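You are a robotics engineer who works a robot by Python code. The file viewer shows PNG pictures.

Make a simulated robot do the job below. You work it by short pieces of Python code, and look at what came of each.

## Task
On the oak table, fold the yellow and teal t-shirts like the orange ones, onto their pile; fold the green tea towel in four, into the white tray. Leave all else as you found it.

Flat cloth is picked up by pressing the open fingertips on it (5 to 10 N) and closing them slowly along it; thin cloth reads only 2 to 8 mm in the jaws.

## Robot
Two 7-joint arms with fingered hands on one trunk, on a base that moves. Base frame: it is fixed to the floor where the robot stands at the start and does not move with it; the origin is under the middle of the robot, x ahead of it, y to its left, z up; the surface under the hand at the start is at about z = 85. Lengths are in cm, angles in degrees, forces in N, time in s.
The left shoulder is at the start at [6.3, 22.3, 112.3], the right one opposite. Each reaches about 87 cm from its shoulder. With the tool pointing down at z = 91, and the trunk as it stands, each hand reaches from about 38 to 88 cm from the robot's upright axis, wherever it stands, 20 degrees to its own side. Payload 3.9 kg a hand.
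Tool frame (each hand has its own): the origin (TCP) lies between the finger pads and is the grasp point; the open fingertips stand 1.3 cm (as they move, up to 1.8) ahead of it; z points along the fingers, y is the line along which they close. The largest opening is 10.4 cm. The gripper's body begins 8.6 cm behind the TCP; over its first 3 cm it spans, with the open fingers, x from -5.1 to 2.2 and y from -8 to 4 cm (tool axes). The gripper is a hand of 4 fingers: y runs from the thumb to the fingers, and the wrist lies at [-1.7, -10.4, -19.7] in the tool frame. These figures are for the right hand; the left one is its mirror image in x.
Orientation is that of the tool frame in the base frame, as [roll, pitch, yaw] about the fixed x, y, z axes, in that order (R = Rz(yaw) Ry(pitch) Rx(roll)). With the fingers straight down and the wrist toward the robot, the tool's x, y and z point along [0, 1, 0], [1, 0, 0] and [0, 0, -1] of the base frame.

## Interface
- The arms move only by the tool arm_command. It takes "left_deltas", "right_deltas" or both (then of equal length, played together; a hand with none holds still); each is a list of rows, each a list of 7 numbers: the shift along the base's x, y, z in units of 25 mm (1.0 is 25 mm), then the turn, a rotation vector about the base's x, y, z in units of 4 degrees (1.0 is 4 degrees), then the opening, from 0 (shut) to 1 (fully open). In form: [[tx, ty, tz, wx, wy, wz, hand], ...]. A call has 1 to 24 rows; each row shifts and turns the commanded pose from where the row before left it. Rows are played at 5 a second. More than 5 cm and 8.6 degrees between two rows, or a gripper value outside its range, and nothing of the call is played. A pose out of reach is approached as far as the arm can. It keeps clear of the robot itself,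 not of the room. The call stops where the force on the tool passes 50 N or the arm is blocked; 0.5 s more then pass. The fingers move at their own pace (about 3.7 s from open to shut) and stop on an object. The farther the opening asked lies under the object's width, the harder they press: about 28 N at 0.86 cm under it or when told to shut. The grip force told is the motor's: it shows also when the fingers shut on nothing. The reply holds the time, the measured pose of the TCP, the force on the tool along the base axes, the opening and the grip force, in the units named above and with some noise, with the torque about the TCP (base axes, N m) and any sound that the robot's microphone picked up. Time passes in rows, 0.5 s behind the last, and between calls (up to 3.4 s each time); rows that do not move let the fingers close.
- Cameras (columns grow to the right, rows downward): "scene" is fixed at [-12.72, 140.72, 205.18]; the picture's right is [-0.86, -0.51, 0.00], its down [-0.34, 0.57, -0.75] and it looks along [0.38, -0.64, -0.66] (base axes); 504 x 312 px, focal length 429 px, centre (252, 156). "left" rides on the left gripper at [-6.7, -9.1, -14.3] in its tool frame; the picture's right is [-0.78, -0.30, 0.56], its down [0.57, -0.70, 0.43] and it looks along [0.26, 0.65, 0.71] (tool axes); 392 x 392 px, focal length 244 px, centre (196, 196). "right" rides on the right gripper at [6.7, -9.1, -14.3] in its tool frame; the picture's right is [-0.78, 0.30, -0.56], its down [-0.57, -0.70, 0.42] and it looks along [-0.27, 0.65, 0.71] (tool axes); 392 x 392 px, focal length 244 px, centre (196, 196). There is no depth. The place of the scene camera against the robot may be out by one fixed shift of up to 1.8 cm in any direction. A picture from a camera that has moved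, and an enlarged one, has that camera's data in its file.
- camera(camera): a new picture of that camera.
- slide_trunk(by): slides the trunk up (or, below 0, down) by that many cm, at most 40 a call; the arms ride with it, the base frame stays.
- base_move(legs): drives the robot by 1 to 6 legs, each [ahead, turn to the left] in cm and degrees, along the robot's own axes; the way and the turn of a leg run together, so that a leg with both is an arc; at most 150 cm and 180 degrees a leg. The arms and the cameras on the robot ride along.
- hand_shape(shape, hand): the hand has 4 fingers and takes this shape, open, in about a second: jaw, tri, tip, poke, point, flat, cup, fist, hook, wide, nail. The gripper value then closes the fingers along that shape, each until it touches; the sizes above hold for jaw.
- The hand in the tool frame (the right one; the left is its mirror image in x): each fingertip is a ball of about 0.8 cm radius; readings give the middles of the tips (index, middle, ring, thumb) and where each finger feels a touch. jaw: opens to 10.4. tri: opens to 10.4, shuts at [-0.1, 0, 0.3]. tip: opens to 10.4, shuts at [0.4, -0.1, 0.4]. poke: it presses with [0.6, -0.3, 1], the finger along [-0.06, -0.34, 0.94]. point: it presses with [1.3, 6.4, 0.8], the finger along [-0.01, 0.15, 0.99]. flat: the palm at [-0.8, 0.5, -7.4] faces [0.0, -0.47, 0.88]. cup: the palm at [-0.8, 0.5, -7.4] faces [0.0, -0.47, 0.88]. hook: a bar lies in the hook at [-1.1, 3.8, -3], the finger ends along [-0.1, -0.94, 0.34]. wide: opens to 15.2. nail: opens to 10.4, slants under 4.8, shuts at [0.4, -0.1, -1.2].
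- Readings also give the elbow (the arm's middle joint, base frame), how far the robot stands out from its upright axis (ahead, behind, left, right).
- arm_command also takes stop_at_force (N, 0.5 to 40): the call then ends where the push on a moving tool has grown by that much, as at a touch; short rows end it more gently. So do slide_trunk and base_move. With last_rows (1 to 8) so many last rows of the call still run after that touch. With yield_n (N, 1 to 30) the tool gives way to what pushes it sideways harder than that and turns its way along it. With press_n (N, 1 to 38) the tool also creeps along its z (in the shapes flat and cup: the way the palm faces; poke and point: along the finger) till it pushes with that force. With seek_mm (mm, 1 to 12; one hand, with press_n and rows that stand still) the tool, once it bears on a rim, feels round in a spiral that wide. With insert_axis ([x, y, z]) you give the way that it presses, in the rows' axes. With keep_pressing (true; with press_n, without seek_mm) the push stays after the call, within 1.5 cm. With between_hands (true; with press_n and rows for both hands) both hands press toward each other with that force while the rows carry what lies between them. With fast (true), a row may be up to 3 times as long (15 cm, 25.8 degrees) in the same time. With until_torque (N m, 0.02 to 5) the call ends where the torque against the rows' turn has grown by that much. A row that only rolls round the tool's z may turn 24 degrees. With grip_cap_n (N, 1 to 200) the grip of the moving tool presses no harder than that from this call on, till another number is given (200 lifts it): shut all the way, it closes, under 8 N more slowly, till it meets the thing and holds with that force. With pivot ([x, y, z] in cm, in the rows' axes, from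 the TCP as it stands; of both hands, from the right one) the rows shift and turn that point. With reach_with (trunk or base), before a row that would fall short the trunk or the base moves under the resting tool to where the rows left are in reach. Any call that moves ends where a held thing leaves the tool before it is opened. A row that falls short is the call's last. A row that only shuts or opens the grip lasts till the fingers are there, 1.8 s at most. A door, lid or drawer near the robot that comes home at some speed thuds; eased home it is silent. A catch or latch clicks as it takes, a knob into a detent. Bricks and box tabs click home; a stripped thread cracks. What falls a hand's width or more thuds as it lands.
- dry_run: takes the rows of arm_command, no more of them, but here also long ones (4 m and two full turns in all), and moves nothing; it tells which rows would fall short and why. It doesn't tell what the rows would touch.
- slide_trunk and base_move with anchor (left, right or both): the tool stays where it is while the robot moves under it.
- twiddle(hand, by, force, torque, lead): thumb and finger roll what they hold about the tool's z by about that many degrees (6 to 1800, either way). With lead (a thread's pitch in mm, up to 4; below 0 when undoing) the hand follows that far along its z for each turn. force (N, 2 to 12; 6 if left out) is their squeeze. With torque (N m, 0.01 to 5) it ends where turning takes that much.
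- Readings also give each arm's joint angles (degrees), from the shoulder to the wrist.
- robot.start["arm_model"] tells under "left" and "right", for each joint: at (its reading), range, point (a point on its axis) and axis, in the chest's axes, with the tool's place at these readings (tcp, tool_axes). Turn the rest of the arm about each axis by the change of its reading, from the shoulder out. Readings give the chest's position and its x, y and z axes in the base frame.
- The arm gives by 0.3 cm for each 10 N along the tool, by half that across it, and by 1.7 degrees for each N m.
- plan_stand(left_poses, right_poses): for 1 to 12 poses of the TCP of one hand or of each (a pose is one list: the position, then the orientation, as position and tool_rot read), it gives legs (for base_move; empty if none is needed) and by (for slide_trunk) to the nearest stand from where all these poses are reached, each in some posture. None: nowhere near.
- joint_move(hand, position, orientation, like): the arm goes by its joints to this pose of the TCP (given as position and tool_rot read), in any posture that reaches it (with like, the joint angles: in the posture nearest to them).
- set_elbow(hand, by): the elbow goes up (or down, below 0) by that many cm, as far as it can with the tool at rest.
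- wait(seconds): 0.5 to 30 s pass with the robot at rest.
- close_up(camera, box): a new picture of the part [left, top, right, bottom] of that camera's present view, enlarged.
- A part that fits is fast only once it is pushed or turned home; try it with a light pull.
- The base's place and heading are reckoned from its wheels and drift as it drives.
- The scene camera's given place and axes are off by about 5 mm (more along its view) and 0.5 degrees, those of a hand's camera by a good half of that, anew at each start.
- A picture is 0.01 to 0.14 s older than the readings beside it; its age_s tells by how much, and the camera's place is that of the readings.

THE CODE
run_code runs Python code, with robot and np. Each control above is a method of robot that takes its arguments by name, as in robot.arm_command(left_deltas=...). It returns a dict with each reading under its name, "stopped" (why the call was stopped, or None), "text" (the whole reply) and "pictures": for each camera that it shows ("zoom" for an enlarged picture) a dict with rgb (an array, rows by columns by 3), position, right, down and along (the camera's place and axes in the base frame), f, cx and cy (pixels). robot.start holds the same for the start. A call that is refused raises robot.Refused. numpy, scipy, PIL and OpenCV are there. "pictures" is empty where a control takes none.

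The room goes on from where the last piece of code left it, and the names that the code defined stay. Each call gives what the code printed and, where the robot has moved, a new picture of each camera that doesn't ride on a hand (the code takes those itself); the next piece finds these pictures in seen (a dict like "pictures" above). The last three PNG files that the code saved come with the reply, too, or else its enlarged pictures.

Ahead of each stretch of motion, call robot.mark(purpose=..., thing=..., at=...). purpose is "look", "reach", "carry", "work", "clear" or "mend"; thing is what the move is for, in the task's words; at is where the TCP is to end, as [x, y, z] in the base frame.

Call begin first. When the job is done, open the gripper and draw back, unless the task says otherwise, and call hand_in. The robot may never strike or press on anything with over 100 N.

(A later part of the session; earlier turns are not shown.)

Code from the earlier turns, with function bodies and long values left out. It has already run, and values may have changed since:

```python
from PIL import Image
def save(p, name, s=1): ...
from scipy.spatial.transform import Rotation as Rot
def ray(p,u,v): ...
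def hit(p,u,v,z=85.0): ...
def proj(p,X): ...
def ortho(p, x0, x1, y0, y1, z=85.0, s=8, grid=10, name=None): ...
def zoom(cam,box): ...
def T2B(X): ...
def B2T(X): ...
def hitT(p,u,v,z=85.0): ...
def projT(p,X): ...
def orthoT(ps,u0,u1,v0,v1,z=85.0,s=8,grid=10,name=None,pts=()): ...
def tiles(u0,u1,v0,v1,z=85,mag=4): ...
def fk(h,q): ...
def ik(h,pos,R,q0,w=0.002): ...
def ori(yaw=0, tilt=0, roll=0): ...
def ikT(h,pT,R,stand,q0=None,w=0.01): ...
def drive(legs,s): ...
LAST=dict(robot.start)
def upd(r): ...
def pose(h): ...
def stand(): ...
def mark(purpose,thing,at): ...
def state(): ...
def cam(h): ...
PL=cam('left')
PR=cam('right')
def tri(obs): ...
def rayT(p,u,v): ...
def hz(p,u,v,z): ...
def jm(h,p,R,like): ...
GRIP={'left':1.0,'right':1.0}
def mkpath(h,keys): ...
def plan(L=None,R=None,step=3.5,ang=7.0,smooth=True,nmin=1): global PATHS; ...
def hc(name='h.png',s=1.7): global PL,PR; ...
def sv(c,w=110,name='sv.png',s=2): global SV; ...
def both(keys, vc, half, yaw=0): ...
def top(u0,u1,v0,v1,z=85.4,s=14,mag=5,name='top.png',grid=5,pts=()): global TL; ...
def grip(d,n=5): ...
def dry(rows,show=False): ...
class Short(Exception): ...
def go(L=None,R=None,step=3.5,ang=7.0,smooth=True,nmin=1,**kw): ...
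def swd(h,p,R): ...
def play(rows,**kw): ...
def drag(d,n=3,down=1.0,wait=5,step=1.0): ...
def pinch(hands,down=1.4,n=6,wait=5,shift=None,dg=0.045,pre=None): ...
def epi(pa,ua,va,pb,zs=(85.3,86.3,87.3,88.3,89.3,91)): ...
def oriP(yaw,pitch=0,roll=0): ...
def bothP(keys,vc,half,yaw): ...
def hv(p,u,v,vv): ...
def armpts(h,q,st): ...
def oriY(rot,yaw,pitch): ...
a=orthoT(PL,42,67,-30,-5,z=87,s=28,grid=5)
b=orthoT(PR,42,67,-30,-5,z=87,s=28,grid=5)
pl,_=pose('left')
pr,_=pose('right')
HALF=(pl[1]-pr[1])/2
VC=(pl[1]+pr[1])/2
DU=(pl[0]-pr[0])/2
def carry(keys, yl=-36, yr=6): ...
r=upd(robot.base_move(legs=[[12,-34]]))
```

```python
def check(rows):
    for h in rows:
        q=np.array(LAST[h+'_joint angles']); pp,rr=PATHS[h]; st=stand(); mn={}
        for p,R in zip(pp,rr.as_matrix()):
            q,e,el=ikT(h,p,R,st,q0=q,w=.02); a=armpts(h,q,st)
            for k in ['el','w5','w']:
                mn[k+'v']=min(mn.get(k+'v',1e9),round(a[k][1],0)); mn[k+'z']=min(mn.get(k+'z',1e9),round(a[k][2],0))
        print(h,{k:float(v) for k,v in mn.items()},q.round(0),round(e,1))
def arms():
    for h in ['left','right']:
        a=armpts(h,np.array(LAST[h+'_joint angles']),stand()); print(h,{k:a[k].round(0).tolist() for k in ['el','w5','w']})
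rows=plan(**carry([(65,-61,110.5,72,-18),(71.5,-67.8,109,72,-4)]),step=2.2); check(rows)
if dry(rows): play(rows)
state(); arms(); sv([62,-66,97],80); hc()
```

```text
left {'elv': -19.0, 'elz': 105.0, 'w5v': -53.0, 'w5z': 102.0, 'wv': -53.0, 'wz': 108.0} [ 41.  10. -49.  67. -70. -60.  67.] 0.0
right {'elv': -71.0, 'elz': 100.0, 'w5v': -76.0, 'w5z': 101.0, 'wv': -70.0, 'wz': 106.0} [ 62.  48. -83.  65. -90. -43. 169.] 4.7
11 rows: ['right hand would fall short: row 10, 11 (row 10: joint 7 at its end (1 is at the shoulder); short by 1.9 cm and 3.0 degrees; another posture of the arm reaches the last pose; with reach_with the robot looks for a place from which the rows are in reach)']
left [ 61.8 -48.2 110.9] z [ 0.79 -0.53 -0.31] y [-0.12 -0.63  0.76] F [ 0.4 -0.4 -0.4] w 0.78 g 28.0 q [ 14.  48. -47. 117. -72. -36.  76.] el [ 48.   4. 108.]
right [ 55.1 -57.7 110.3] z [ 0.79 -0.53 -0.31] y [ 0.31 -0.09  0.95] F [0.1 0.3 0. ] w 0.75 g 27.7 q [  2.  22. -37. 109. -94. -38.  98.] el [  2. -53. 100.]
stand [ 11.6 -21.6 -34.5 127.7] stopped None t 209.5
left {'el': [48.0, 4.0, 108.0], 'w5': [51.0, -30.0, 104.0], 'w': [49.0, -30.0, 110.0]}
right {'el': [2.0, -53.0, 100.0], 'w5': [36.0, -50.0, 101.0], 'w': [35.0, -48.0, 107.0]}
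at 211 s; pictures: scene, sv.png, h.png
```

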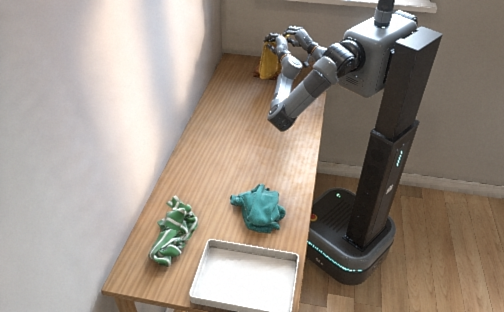

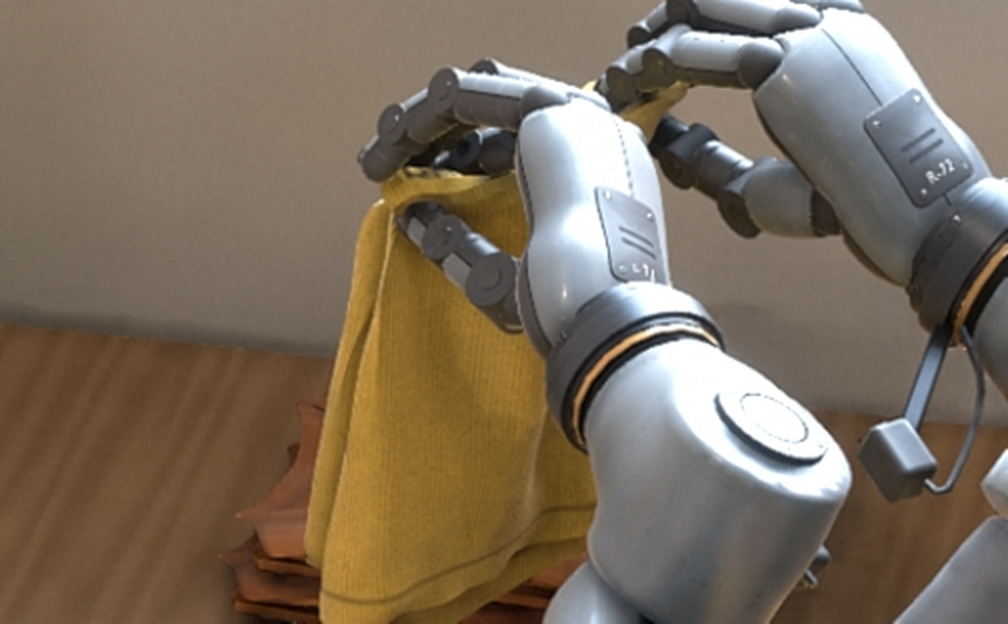

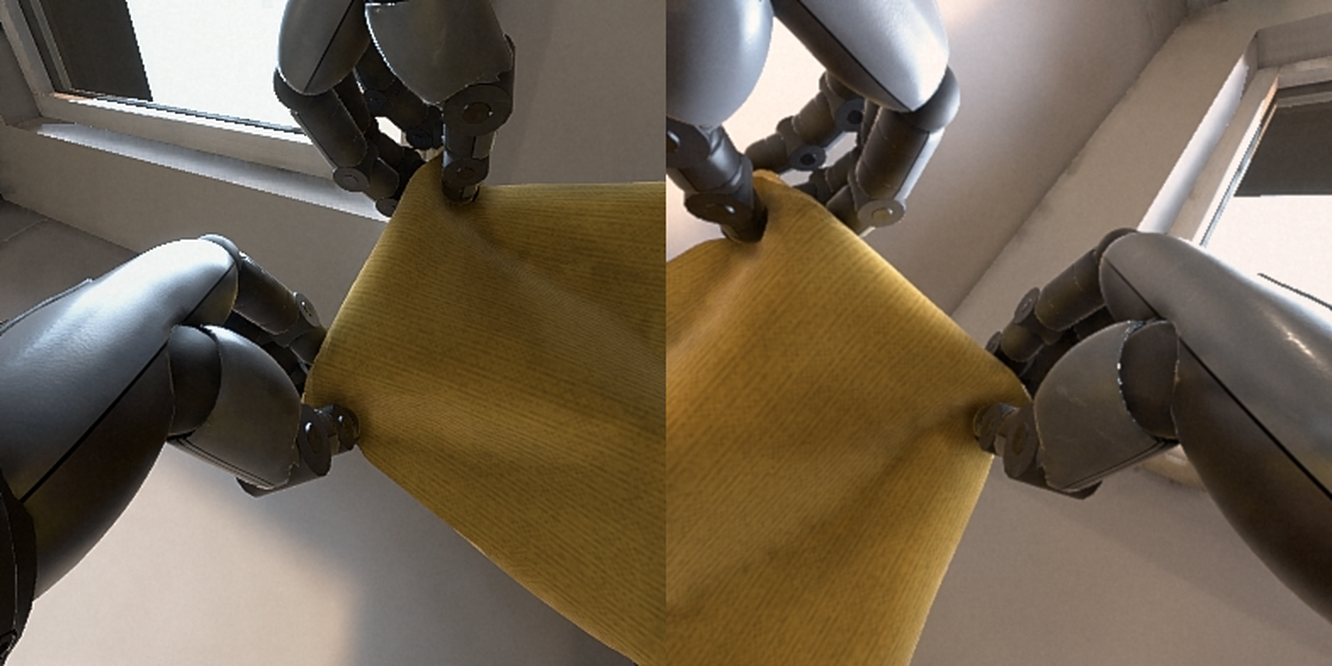

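```python
def trace(rows,h,every=2):
    q=np.array(LAST[h+'_joint angles']); pp,rr=PATHS[h]; st=stand()
    for i,(p,R) in enumerate(zip(pp,rr.as_matrix())):
        q,e,el=ikT(h,p,R,st,q0=q,w=.02); a=armpts(h,q,st)
        if i%every==0: print(h,p.round(0),q.round(0),round(e,1),{k:a[k].round(0).tolist() for k in ['el','w5','w']})
for pt in [45,55]:
    rows=plan(**carry([(63,-59,110.3,pt+5,-22),(71.5,-67.8,108.5,pt,-4),(67,-67.5,105.5,pt,-4),(62,-67.2,101.5,pt,-4),(57.5,-66.9,97,pt,-4),(54,-66.7,93,45,-4)]),step=2.2)
    print(pt,dry(rows)); trace(rows,'right',3); check(rows)
```

```text
45 True
right [ 55. -58. 110.] [  2.  22. -37. 109. -94. -38.  98.] 0.0 {'el': [2.0, -53.0, 100.0], 'w5': [36.0, -50.0, 101.0], 'w': [35.0, -48.0, 107.0]}
right [ 59. -63. 110.] [ 15.  32. -38. 111. -45. -35.  71.] 0.1 {'el': [5.0, -61.0, 104.0], 'w5': [39.0, -55.0, 107.0], 'w': [38.0, -56.0, 113.0]}
right [ 65. -68. 110.] [ 30.  41. -41.  99. -20. -24.  66.] 0.0 {'el': [9.0, -67.0, 109.0], 'w5': [43.0, -63.0, 109.0], 'w': [43.0, -65.0, 115.0]}
right [ 70. -73. 109.] [ 44.  42. -49.  78.  -9.  -5.  66.] 0.0 {'el': [14.0, -69.0, 114.0], 'w5': [48.0, -71.0, 109.0], 'w': [49.0, -73.0, 115.0]}
right [ 68. -73. 106.] [ 42.  45. -50.  77.  -8.   1.  65.] 0.0 {'el': [12.0, -69.0, 114.0], 'w5': [46.0, -72.0, 107.0], 'w': [47.0, -75.0, 113.0]}
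right [ 62. -73. 102.] [ 29.  46. -42.  85. -12.   3.  61.] 0.0 {'el': [7.0, -68.0, 111.0], 'w5': [40.0, -72.0, 103.0], 'w': [41.0, -74.0, 109.0]}
right [ 58. -73.  98.] [ 17.  45. -36.  88. -15.   7.  56.] 0.0 {'el': [3.0, -65.0, 108.0], 'w5': [36.0, -71.0, 99.0], 'w': [36.0, -74.0, 104.0]}
right [ 53. -72.  93.] [  8.  41. -31.  87. -16.  12.  50.] 0.0 {'el': [0.0, -62.0, 106.0], 'w5': [31.0, -70.0, 94.0], 'w': [32.0, -74.0, 99.0]}
left {'elv': -19.0, 'elz': 104.0, 'w5v': -54.0, 'w5z': 96.0, 'wv': -53.0, 'wz': 102.0} [ 34.   5. -71.  75. -45. -80.  72.] 0.0
right {'elv': -69.0, 'elz': 100.0, 'w5v': -73.0, 'w5z': 94.0, 'wv': -75.0, 'wz': 99.0} [  8.  41. -31.  87. -16.  12.  50.] 0.0
55 True
right [ 55. -58. 110.] [  2.  22. -37. 109. -94. -38.  98.] 0.0 {'el': [2.0, -53.0, 100.0], 'w5': [36.0, -50.0, 101.0], 'w': [35.0, -48.0, 107.0]}
right [ 59. -63. 110.] [ 10.  27. -33. 105. -68. -25.  87.] 0.0 {'el': [5.0, -58.0, 102.0], 'w5': [39.0, -57.0, 104.0], 'w': [38.0, -56.0, 110.0]}
right [ 65. -68. 110.] [ 22.  30. -29.  91. -57. -10.  87.] 0.0 {'el': [9.0, -62.0, 105.0], 'w5': [43.0, -65.0, 105.0], 'w': [43.0, -65.0, 111.0]}
right [ 70. -73. 109.] [ 33.  23. -21.  68. -53.  12.  80.] 0.0 {'el': [16.0, -61.0, 107.0], 'w5': [48.0, -72.0, 105.0], 'w': [48.0, -73.0, 111.0]}
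right [ 68. -73. 106.] [ 30.  23. -19.  67. -51.  18.  78.] 0.0 {'el': [14.0, -61.0, 106.0], 'w5': [46.0, -74.0, 103.0], 'w': [46.0, -75.0, 109.0]}
right [ 62. -73. 102.] [ 19.  23. -16.  75. -51.  21.  73.] 0.0 {'el': [9.0, -59.0, 103.0], 'w5': [41.0, -73.0, 99.0], 'w': [40.0, -74.0, 105.0]}
right [ 58. -73.  98.] [ 10.  21. -12.  77. -49.  26.  66.] 0.0 {'el': [6.0, -56.0, 101.0], 'w5': [36.0, -72.0, 95.0], 'w': [36.0, -74.0, 101.0]}
right [ 53. -72.  93.] [  5.  30. -17.  81. -53.  23.  76.] 0.0 {'el': [2.0, -58.0, 103.0], 'w5': [31.0, -73.0, 93.0], 'w': [32.0, -74.0, 99.0]}
left {'elv': -19.0, 'elz': 103.0, 'w5v': -53.0, 'w5z': 96.0, 'wv': -53.0, 'wz': 102.0} [ 28.   2. -64.  73. -53. -75.  69.] 0.0
right {'elv': -62.0, 'elz': 100.0, 'w5v': -74.0, 'w5z': 93.0, 'wv': -75.0, 'wz': 99.0} [  5.  30. -17.  81. -53.  23.  76.] 0.0
at 211 s; pictures: scene
```

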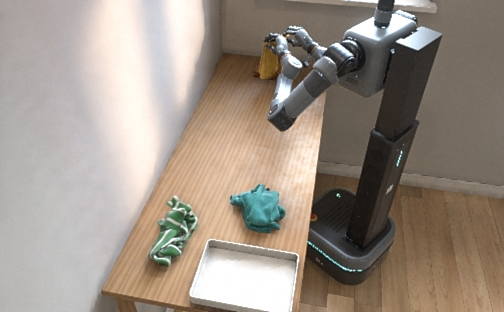

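```python
go(**carry([(63,-59,110.3,60,-22),(71,-67.6,108.8,55,-4)]),step=2.2)
state(); arms(); sv([62,-66,97],80); hc()
```

```text
left [ 71.6 -61.9 109. ] z [ 0.82 -0.06 -0.57] y [ 0.42 -0.62  0.66] F [ 0.2 -0.1 -0.6] w 0.75 g 28.3 q [ 44.  12. -51.  76. -43. -66.  56.] el [ 49. -19. 108.]
right [ 70.4 -73.3 108.4] z [ 0.82 -0.06 -0.57] y [0.58 0.06 0.81] F [-0.3 -0.2  0.3] w 0.75 g 28.1 q [ 35.  25. -24.  65. -45.  15.  77.] el [ 16. -63. 108.]
stand [ 11.6 -21.6 -34.5 127.7] stopped None t 214.3
left {'el': [49.0, -19.0, 108.0], 'w5': [51.0, -53.0, 108.0], 'w': [52.0, -53.0, 114.0]}
right {'el': [16.0, -63.0, 108.0], 'w5': [48.0, -74.0, 105.0], 'w': [48.0, -74.0, 111.0]}
at 215 s; pictures: scene, sv.png, h.png
```

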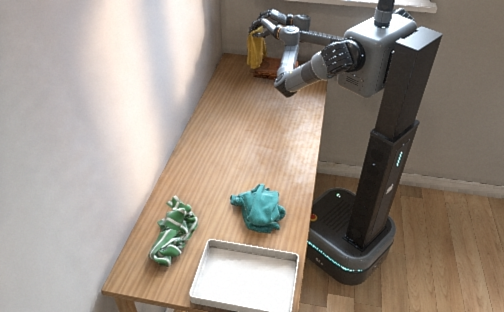

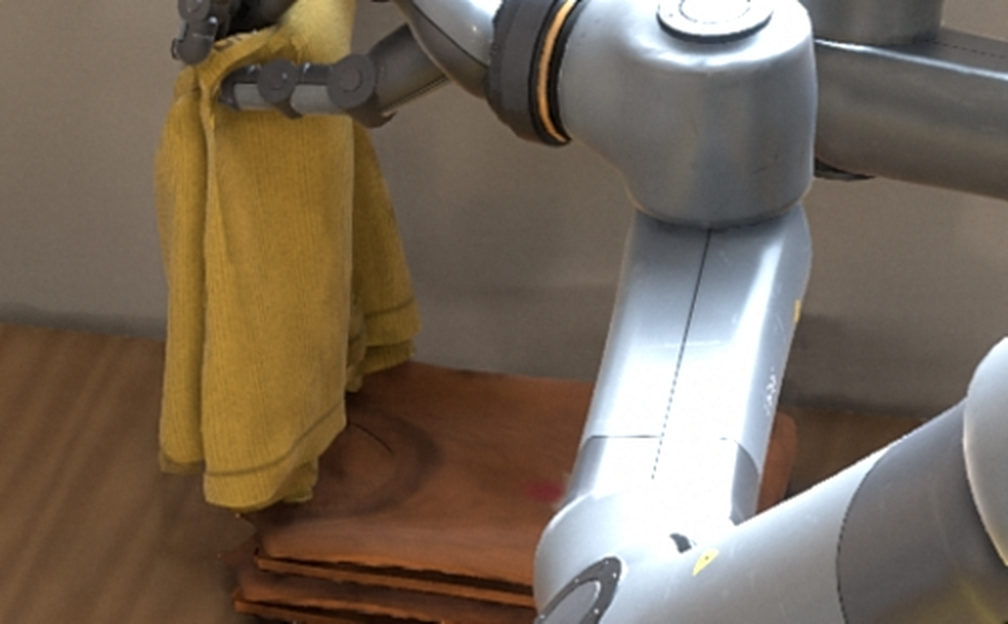

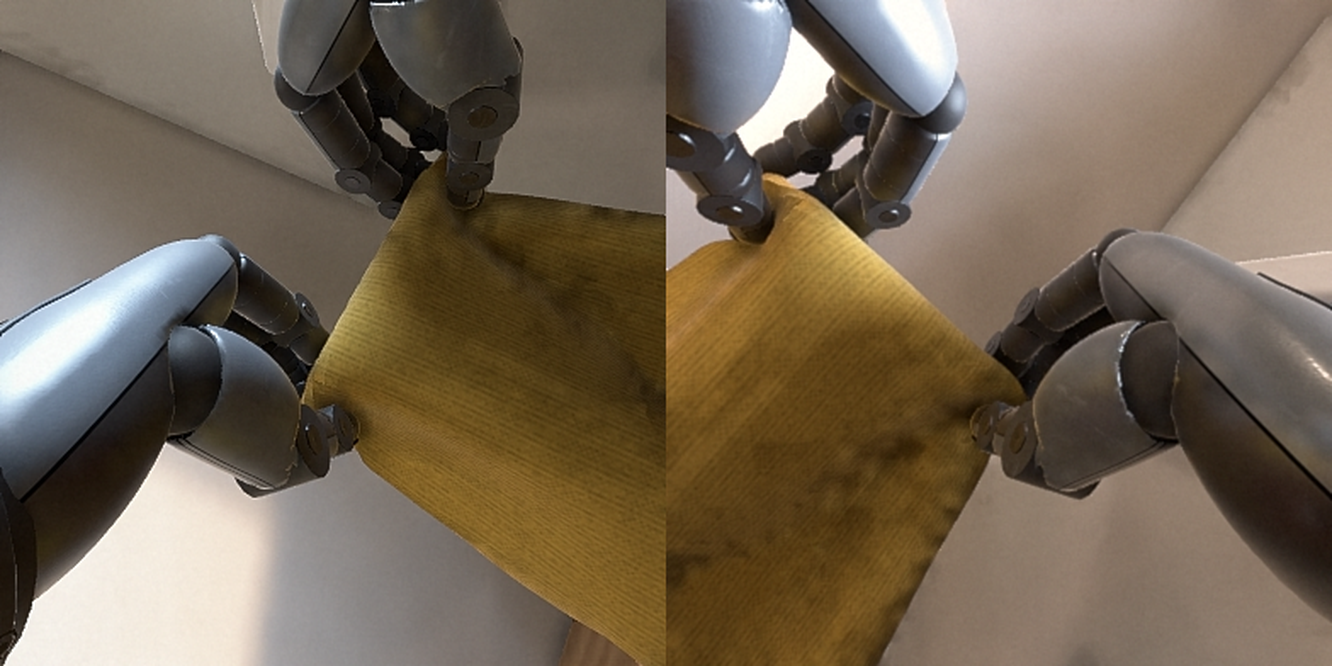

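```python
mark('carry','yellow t-shirt',[54,-61,93])
rows=plan(**carry([(71.8,-67.6,108,55,5),(69,-67.5,106,55,3),(65,-67.3,103.2,54,0),(60.5,-67.1,99.4,52,-3),(56.8,-66.9,95.8,48,-4),(54.3,-66.8,93.2,44,-4)]),step=1.6); check(rows)
if dry(rows): play(rows)
state(); arms(); sv([62,-66,92],70); hc()
```

```text
left {'elv': -22.0, 'elz': 103.0, 'w5v': -56.0, 'w5z': 96.0, 'wv': -56.0, 'wz': 102.0} [ 29.   2. -65.  74. -51. -76.  68.] 0.0
right {'elv': -63.0, 'elz': 103.0, 'w5v': -76.0, 'w5z': 94.0, 'wv': -78.0, 'wz': 100.0} [  7.  34. -21.  82. -47.  19.  74.] 0.0
left [ 54.9 -61.2  93.4] z [ 0.69 -0.05 -0.72] y [ 0.54 -0.63  0.56] F [ 0.7 -0.6 -0.2] w 0.75 g 28.3 q [ 29.   2. -64.  74. -51. -76.  68.] el [ 41. -18. 103.]
right [ 53.6 -72.5  93. ] z [ 0.69 -0.05 -0.72] y [0.72 0.05 0.69] F [ 0.  -0.2  0.5] w 0.7 g 28.3 q [  7.  34. -21.  82. -48.  20.  75.] el [  1. -60. 104.]
stand [ 11.6 -21.6 -34.5 127.7] stopped None t 220.0
left {'el': [41.0, -18.0, 103.0], 'w5': [35.0, -51.0, 96.0], 'w': [36.0, -52.0, 102.0]}
right {'el': [1.0, -60.0, 104.0], 'w5': [32.0, -73.0, 94.0], 'w': [33.0, -74.0, 100.0]}
at 221 s; pictures: scene, sv.png, h.png
```

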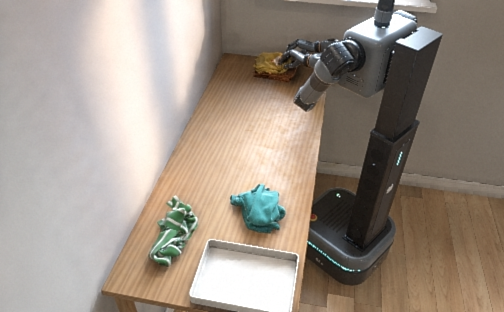

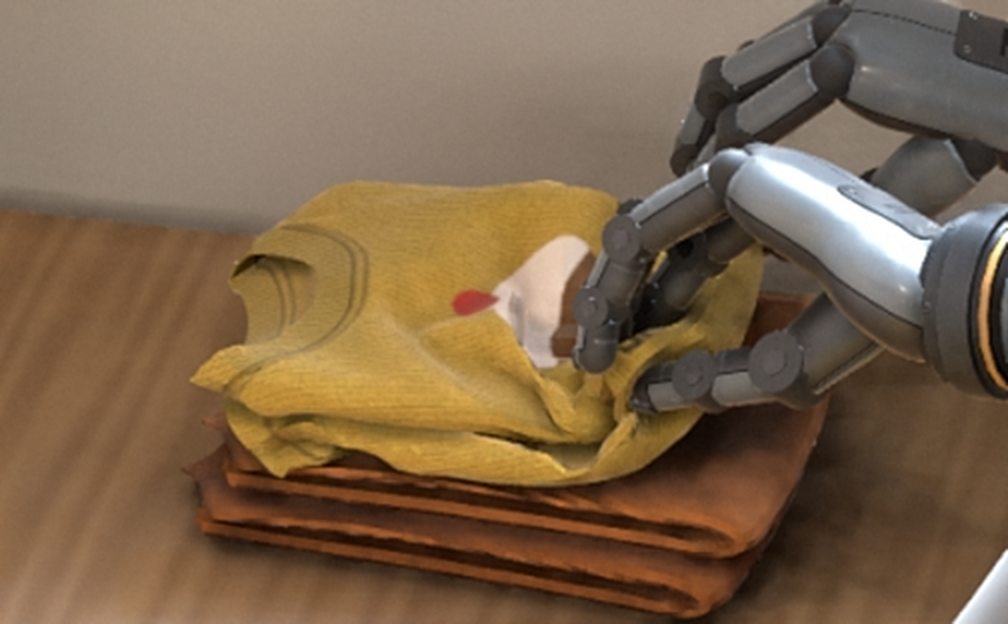

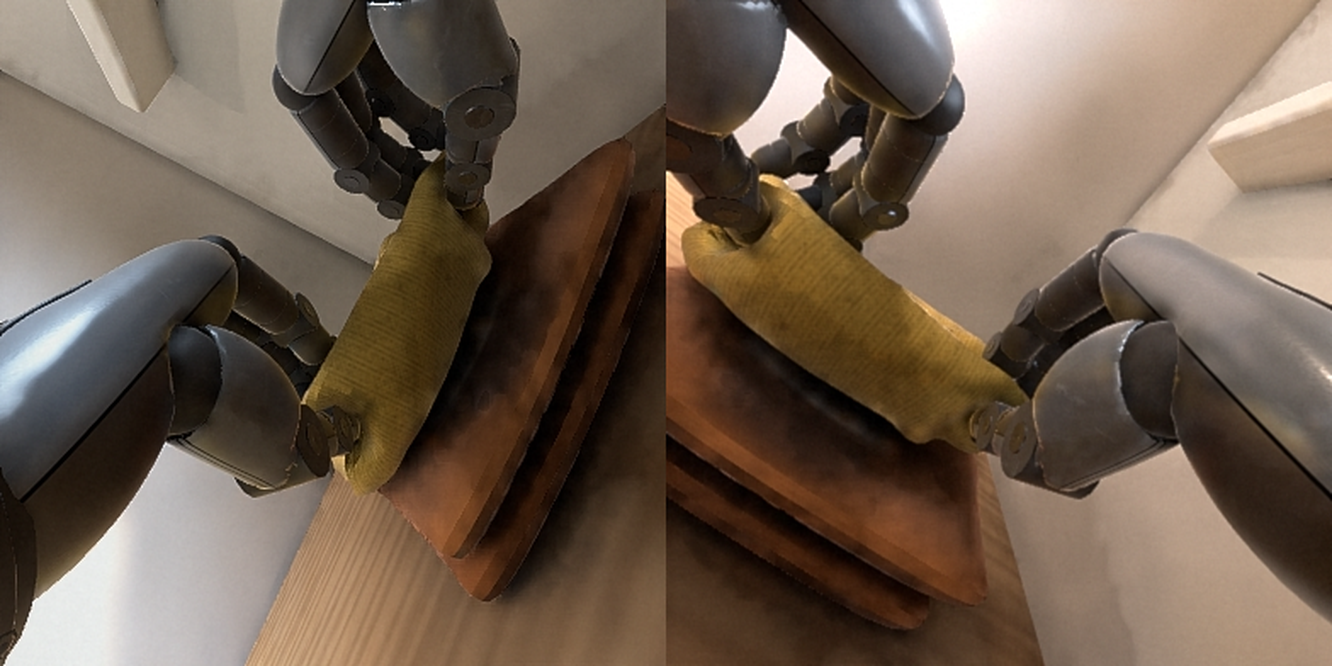

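```python
go(**carry([(52.6,-66.7,92.0,42,-4)]),step=.8)
grip({'left':.3,'right':.3},1)
mark('clear','yellow t-shirt',[46,-56,98])
rows=plan(**carry([(49.5,-66.3,92.3,38,-5,.3),(46.5,-64,97,28,-10,.3)]),step=1.5); check(rows)
if dry(rows): play(rows)
state(); arms(); sv([62,-66,90],60); hc()
```

```text
left {'elv': -18.0, 'elz': 101.0, 'w5v': -51.0, 'w5z': 96.0, 'wv': -52.0, 'wz': 102.0} [ 20.   2. -62.  97. -39. -81.  51.] 0.0
right {'elv': -70.0, 'elz': 104.0, 'w5v': -73.0, 'w5z': 94.0, 'wv': -74.0, 'wz': 100.0} [ 14.  79. -49. 112. -37. -10. 102.] 0.1
left [ 47.8 -58.3  97.1] z [ 0.46 -0.08 -0.88] y [ 0.6  -0.7   0.38] F [ 0.2 -0.1 -0.3] w 3.1 g 0.0 q [ 20.   2. -62.  97. -39. -81.  51.] el [ 38. -16. 101.]
right [ 45.3 -69.5  96.8] z [ 0.46 -0.08 -0.88] y [ 0.88 -0.05  0.47] F [-0.2 -0.2  0.3] w 3.19 g 0.0 q [ 18.  81. -53. 112. -45.  -9. 114.] el [ -5. -71. 122.]
stand [ 11.6 -21.6 -34.5 127.6] stopped None t 226.6
left {'el': [38.0, -16.0, 101.0], 'w5': [30.0, -48.0, 106.0], 'w': [33.0, -48.0, 111.0]}
right {'el': [-5.0, -71.0, 122.0], 'w5': [24.0, -72.0, 104.0], 'w': [27.0, -69.0, 109.0]}
at 227 s; pictures: scene, sv.png, h.png
```

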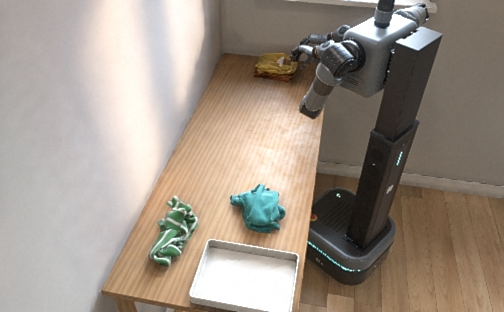

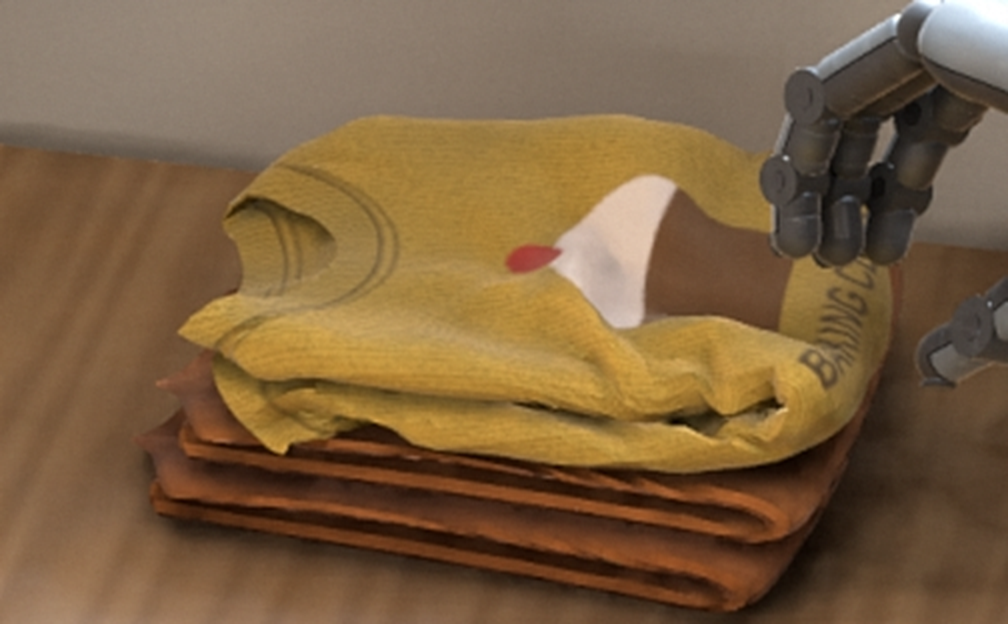

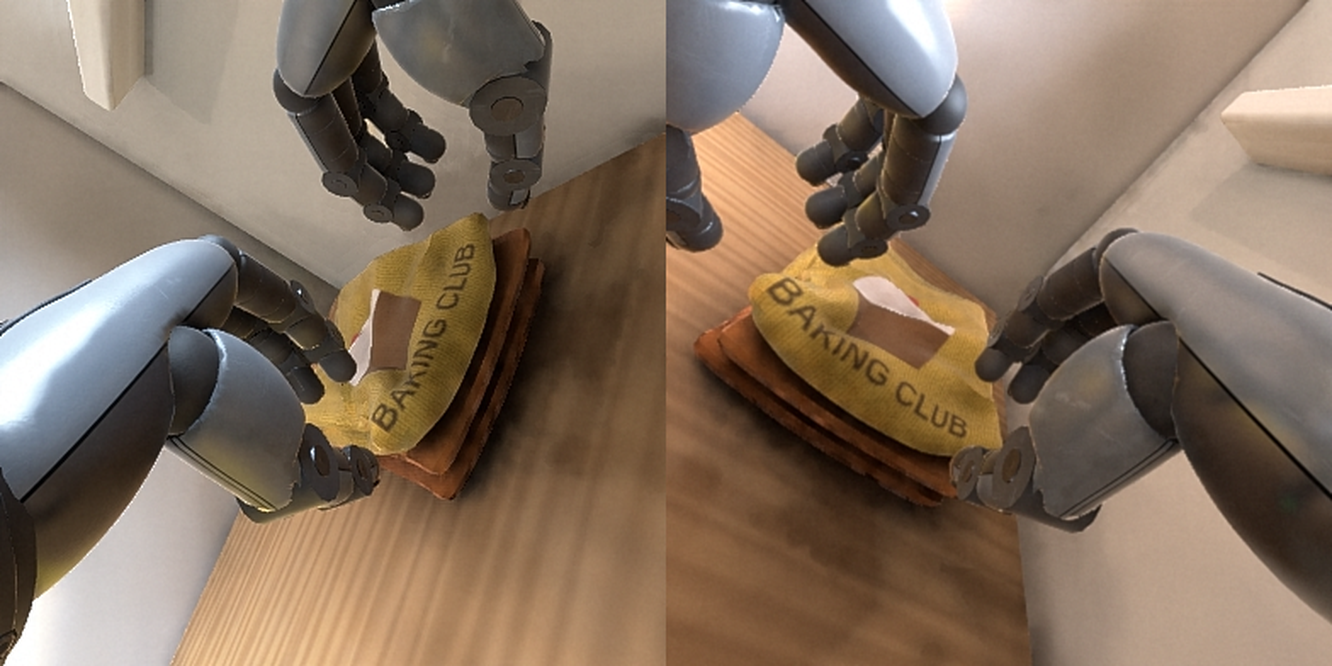

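```python
mark('work','yellow t-shirt',[59,-64,86])
PALM={'right':np.array([-.8,.5,-7.4]),'left':np.array([.8,.5,-7.4])}
def palm(h,p,yaw): 
    R=ori(yaw,28.1); return (np.array(p,float)-R@PALM[h],R)
rows=plan(L=[([56,-42,104],ori(-45,10),.4)],R=[palm('right',[53,-67,100],-8)+(.3,)],step=3); check(rows)
if dry(rows): play(rows)
r=upd(robot.hand_shape(shape='flat',hand='right')); GRIP['right']=1.0; print(r['text']); arms(); sv([58,-66,93],80); hc()
```

```text
left {'elv': -16.0, 'elz': 100.0, 'w5v': -49.0, 'w5z': 106.0, 'wv': -48.0, 'wz': 111.0} [  7.  16. -34. 135.  -6. -90.  30.] 0.0
right {'elv': -72.0, 'elz': 117.0, 'w5v': -72.0, 'w5z': 100.0, 'wv': -69.0, 'wz': 106.0} [ 40.  62. -74.  98. -30. -20. 104.] 0.0
time: 229.6
left_position: [66.82, -20.7, 104.0]
left_tool_rot: [170.2, -0.2, 65.0]
left_force: [0.5, 0.2, -0.4]
left_ft_torque: [-0.04, 0.01, -0.04]
left_grip_width: 4.03
left_grasp_force: 0.0
left_shape: jaw
left_fingertips: [[-0.9, 2.79, 0.35], [1.13, 2.77, 0.41], [3.26, 2.89, 0.08], [-0.01, -2.88, 0.27]]
left_joint angles: [10.1, 24.1, -36.8, 136.1, -1.8, -89.7, 37.5]
left_elbow: [40.91, 11.0, 101.41]
right_position: [75.27, -43.77, 93.23]
right_tool_rot: [152.1, -0.1, 101.8]
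right_force: [0.0, -0.3, 0.5]
right_ft_torque: [0.03, 0.05, 0.02]
right_grip_width: 9.6
right_grasp_force: 0.1
right_shape: flat
right_fingertips: [[1.61, 9.03, -2.0], [-1.1, 9.91, -1.18], [-3.82, 8.85, -1.66], [4.72, 5.15, -4.55]]
right_joint angles: [39.9, 61.8, -73.6, 98.2, -29.5, -20.1, 103.8]
right_elbow: [29.51, -65.49, 117.51]
trunk travel left (down, up): [-73.0, 21.0]
robot x, y, heading: [18.22, -16.4, -14.8]
stands out: [71.0, 24.0, 40.0, 51.0]
chest position: [18.31, -16.35, 127.67]
chest axes: [[0.9663, -0.2575, -0.0001], [0.2575, 0.9663, 0.0], [0.0001, 0.0, 1.0]]
stops so far: 1
left {'el': [42.0, -3.0, 101.0], 'w5': [42.0, -33.0, 119.0], 'w': [47.0, -31.0, 122.0]}
right {'el': [6.0, -72.0, 117.0], 'w5': [35.0, -67.0, 100.0], 'w': [38.0, -66.0, 106.0]}
at 230 s; pictures: scene, sv.png, h.png
```

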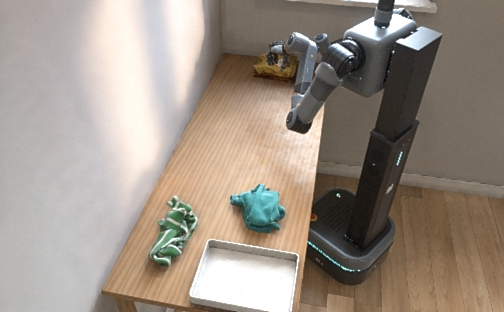

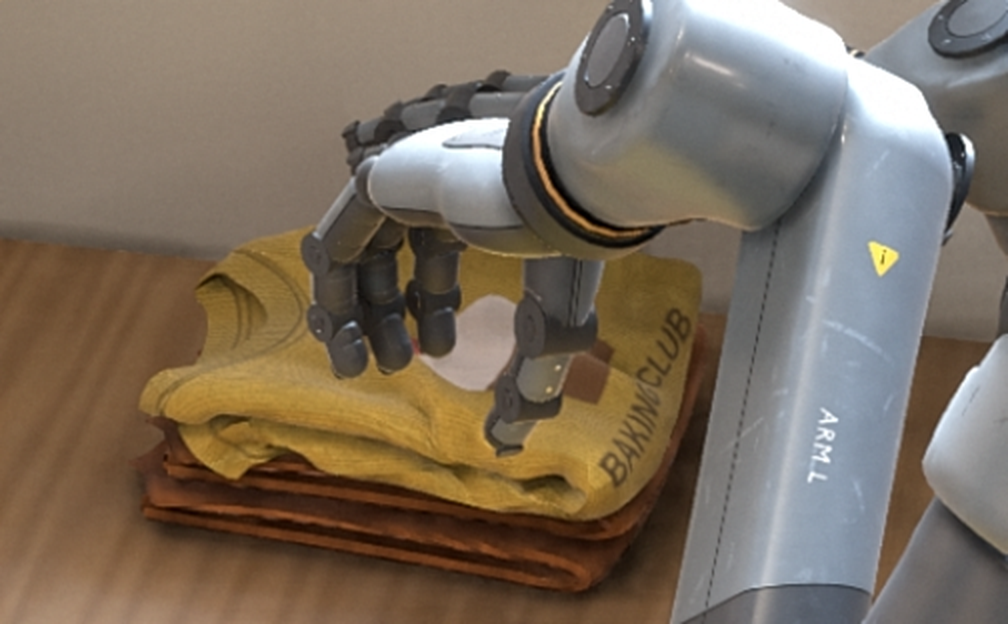

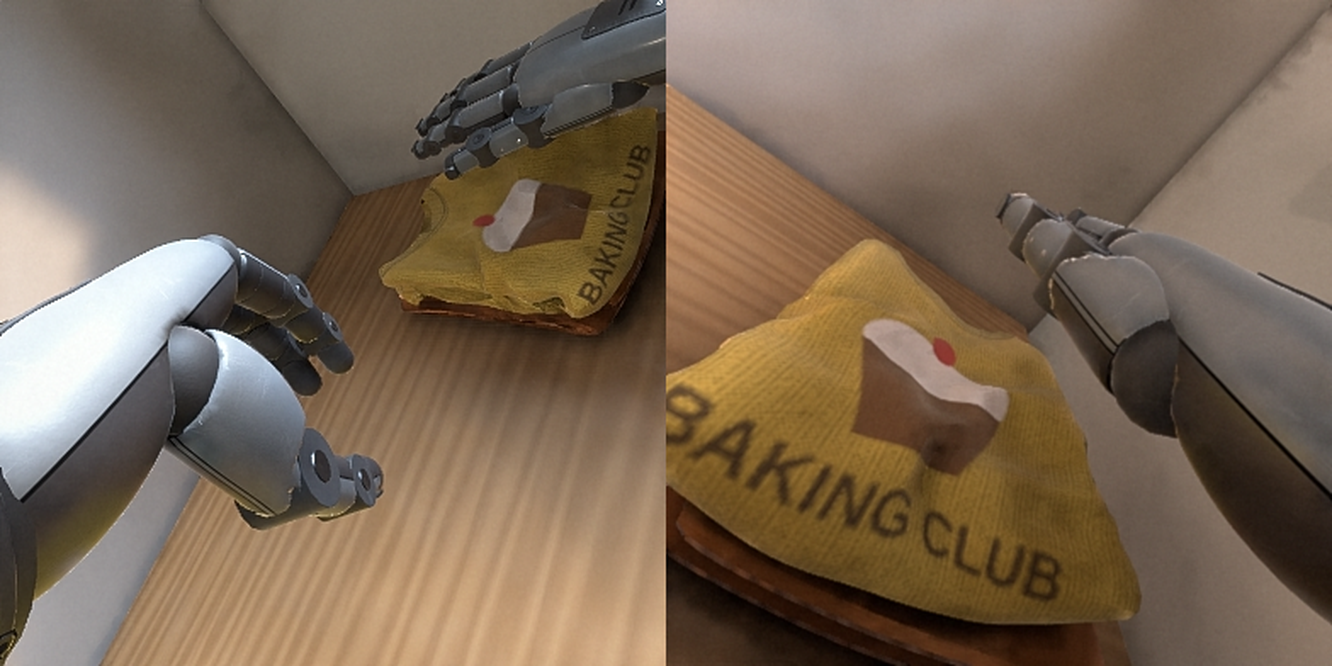

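```python
Zq=zoom('scene',[245,50,305,87]); save(Zq,'a.png',2.5)
save(zoom('left',[210,60,392,220]),'b.png',2.5)
```

```text
at 230 s; pictures: a.png, b.png
```

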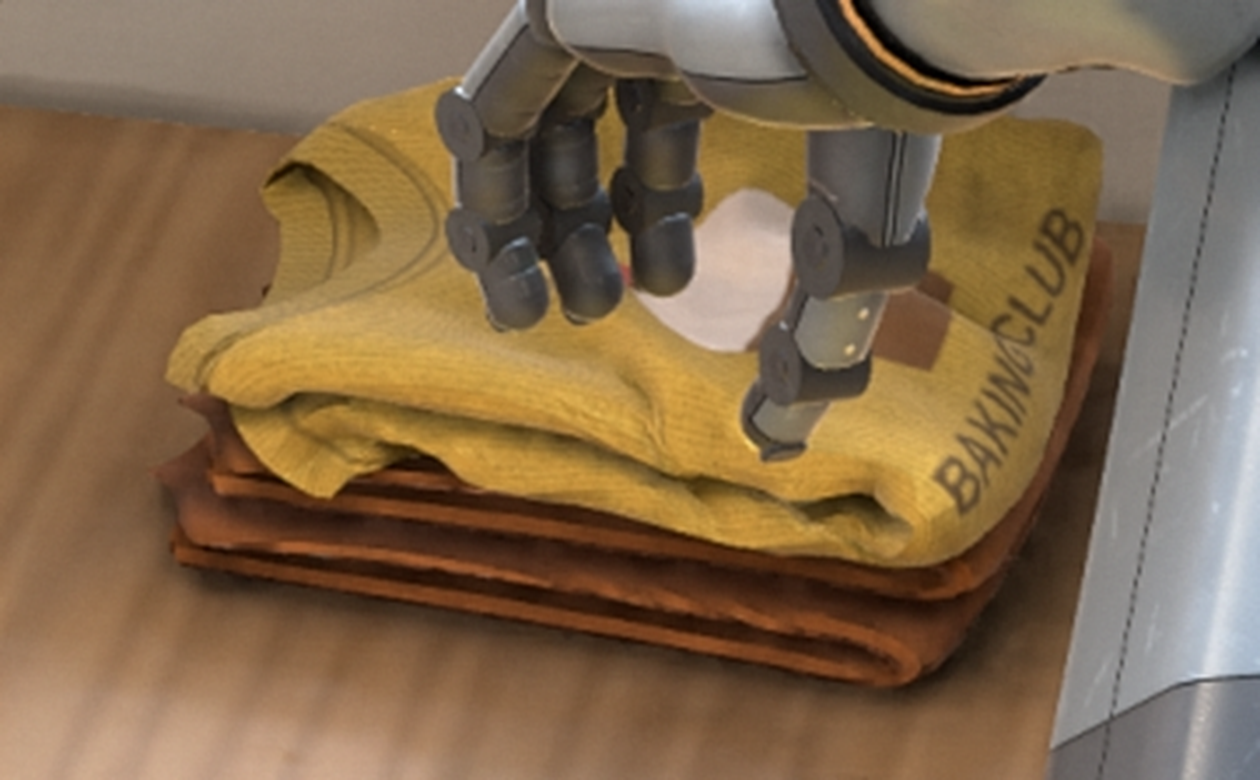

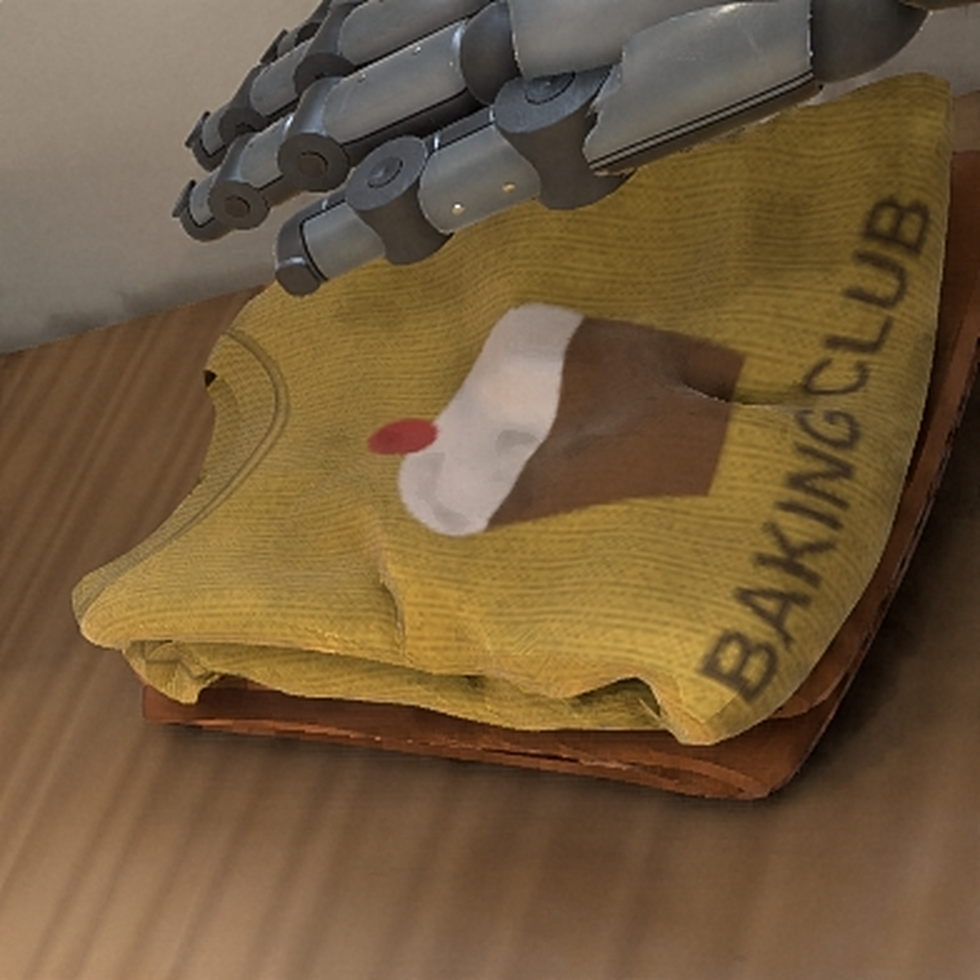

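```python
def palm(h,p,yaw,pitch=26): 
    R=ori(yaw,pitch); return (np.array(p,float)-R@PALM[h],R)
rows=plan(R=[palm('right',[54,-67,96],-6)+(1,),palm('right',[54,-67,92.2],-6)+(1,)],step=1.0); check(rows)
r=upd(robot.arm_command(right_deltas=rows['right'].tolist(),stop_at_force=8)); state(); arms()
sv([60,-66,90],60,name='a.png')
mark('clear','yellow t-shirt',[56,-62,100])
go(R=[palm('right',[54,-67,96],-6)+(1,),palm('right',[55,-63,104],-14,22)+(1,)],step=2.5)
state(); arms(); sv([60,-66,90],60); hc()
```

```text
right {'elv': -72.0, 'elz': 111.0, 'w5v': -67.0, 'w5z': 93.0, 'wv': -66.0, 'wz': 98.0} [ 31.  49. -65.  82. -41. -11. 104.] 0.0
left [ 55.9 -42.  104. ] z [ 0.12 -0.12 -0.99] y [ 0.7  -0.69  0.17] F [ 0.7  0.1 -0.3] w 4.03 g 0.1 q [ 10.  24. -37. 136.  -2. -90.  38.] el [ 42.  -3. 101.]
right [ 56.9 -66.5  85.3] z [ 0.44 -0.05 -0.9 ] y [ 0.89 -0.1   0.44] F [-0.2 -0.2  1.2] w 0.0 g 0.1 q [ 30.  48. -64.  82. -40. -11. 102.] el [  7. -68. 111.]
stand [ 11.6 -21.6 -34.5 127.7] stopped None t 234.0
left {'el': [42.0, -3.0, 101.0], 'w5': [42.0, -33.0, 119.0], 'w': [47.0, -31.0, 122.0]}
right {'el': [7.0, -68.0, 111.0], 'w5': [36.0, -67.0, 93.0], 'w': [39.0, -66.0, 98.0]}
left [ 55.9 -42.1 104. ] z [ 0.12 -0.12 -0.99] y [ 0.7  -0.69  0.17] F [ 0.  -0.2 -0.4] w 4.03 g 0.0 q [ 10.  25. -37. 136.  -1. -90.  38.] el [ 42.  -3. 102.]
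right [ 57.4 -62.8  96.9] z [ 0.36 -0.09 -0.93] y [ 0.9  -0.22  0.37] F [-0.2 -0.2  0.3] w 0.0 g 0.0 q [ 58.  62. -89. 110.  -6. -39.  97.] el [ 10. -73. 123.]
stand [ 11.6 -21.6 -34.5 127.7] stopped None t 236.1
left {'el': [42.0, -3.0, 102.0], 'w5': [42.0, -33.0, 119.0], 'w': [47.0, -31.0, 122.0]}
right {'el': [10.0, -73.0, 123.0], 'w5': [37.0, -60.0, 106.0], 'w': [40.0, -60.0, 111.0]}
at 236 s; pictures: scene, a.png, sv.png, h.png
```

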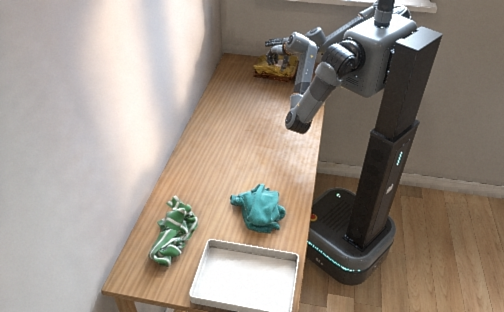

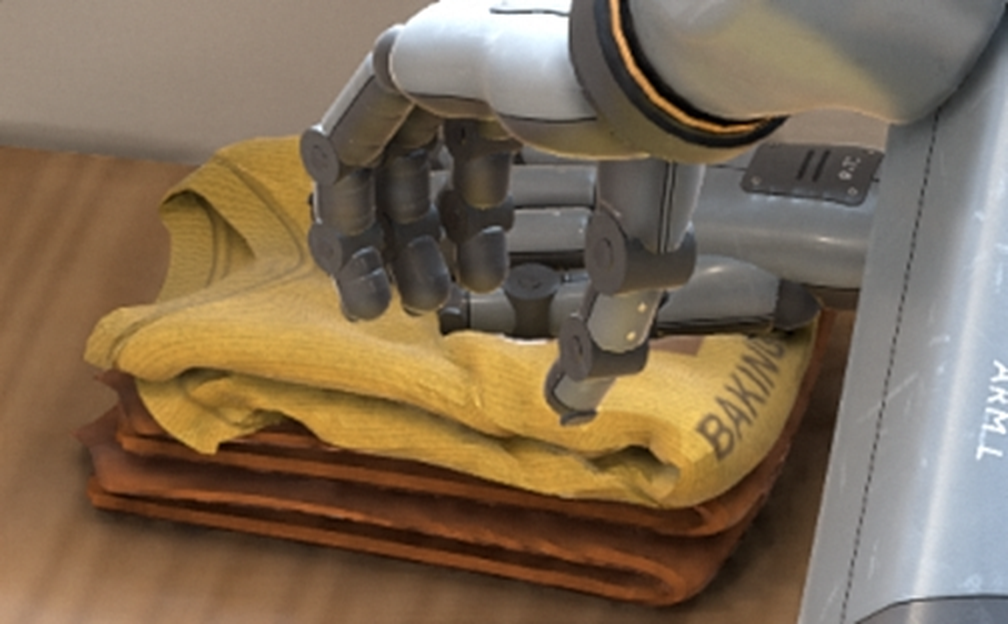

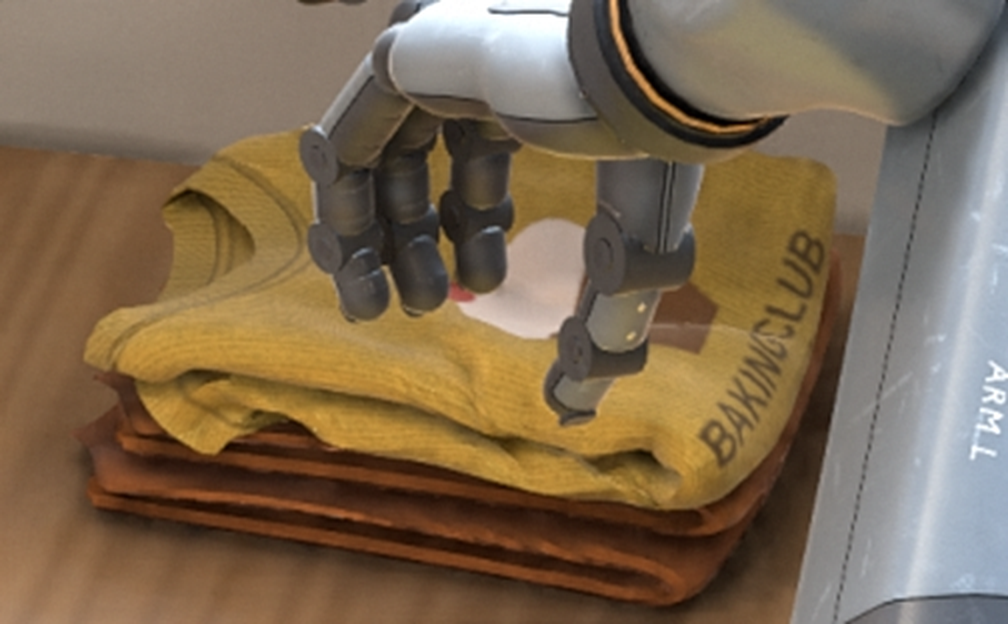

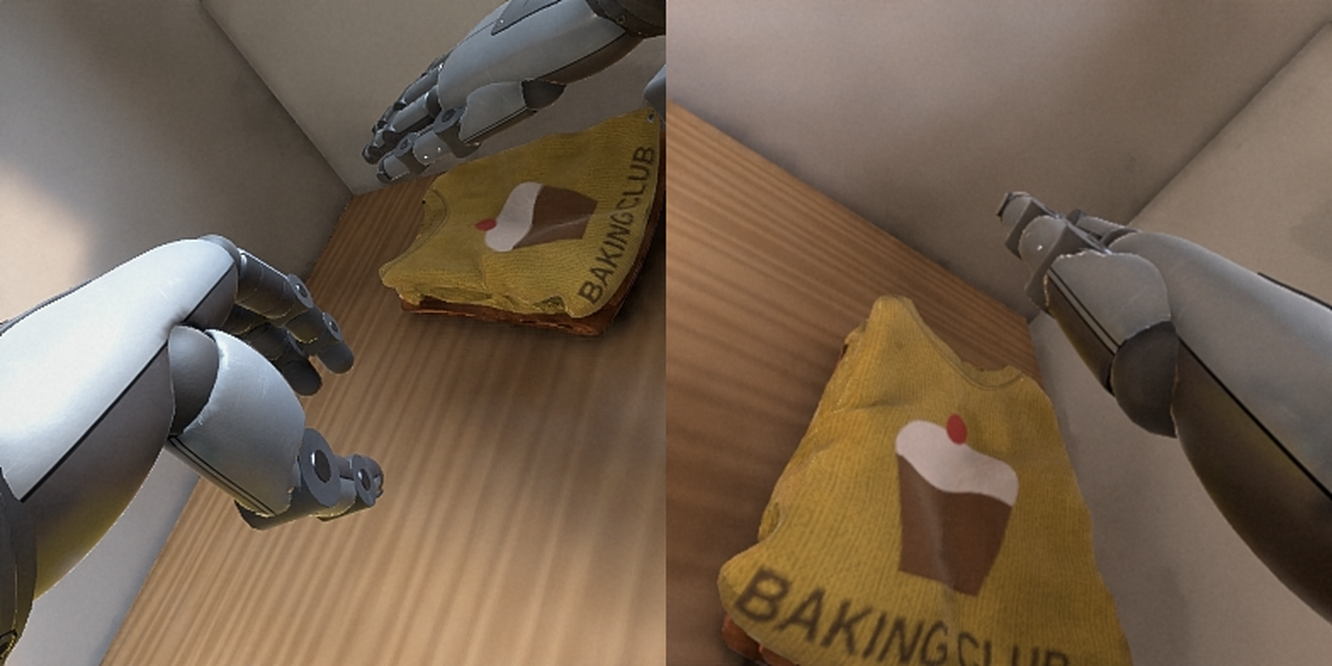

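```python
mark('reach','teal t-shirt',[48,32,104])
r=upd(robot.base_move(legs=[[-8,0],[-5,36]])); print(r['stopped'])
r=upd(robot.hand_shape(shape='jaw',hand='right')); GRIP['right']=1.0
state()
top(38,72,12,48,z=87,s=26,mag=6); 
```

```text
None
left [ 48.4  -6.2 104. ] z [ 0.17 -0.02 -0.99] y [ 0.97 -0.15  0.17] F [ 0.3 -0.1  0.1] w 4.03 g 0.0 q [ 10.  25. -37. 136.  -1. -90.  38.] el [ 15.  17. 102.]
right [ 61.8 -22.1  96.9] z [ 0.35  0.14 -0.93] y [0.86 0.35 0.37] F [-0.1 -0.3  0.3] w 9.74 g 0.1 q [ 58.  62. -89. 110.  -5. -38.  96.] el [ 30. -58. 123.]
stand [  0.4 -15.9   1.5 127.7] stopped None t 240.1
at 241 s; pictures: scene, top.png
```

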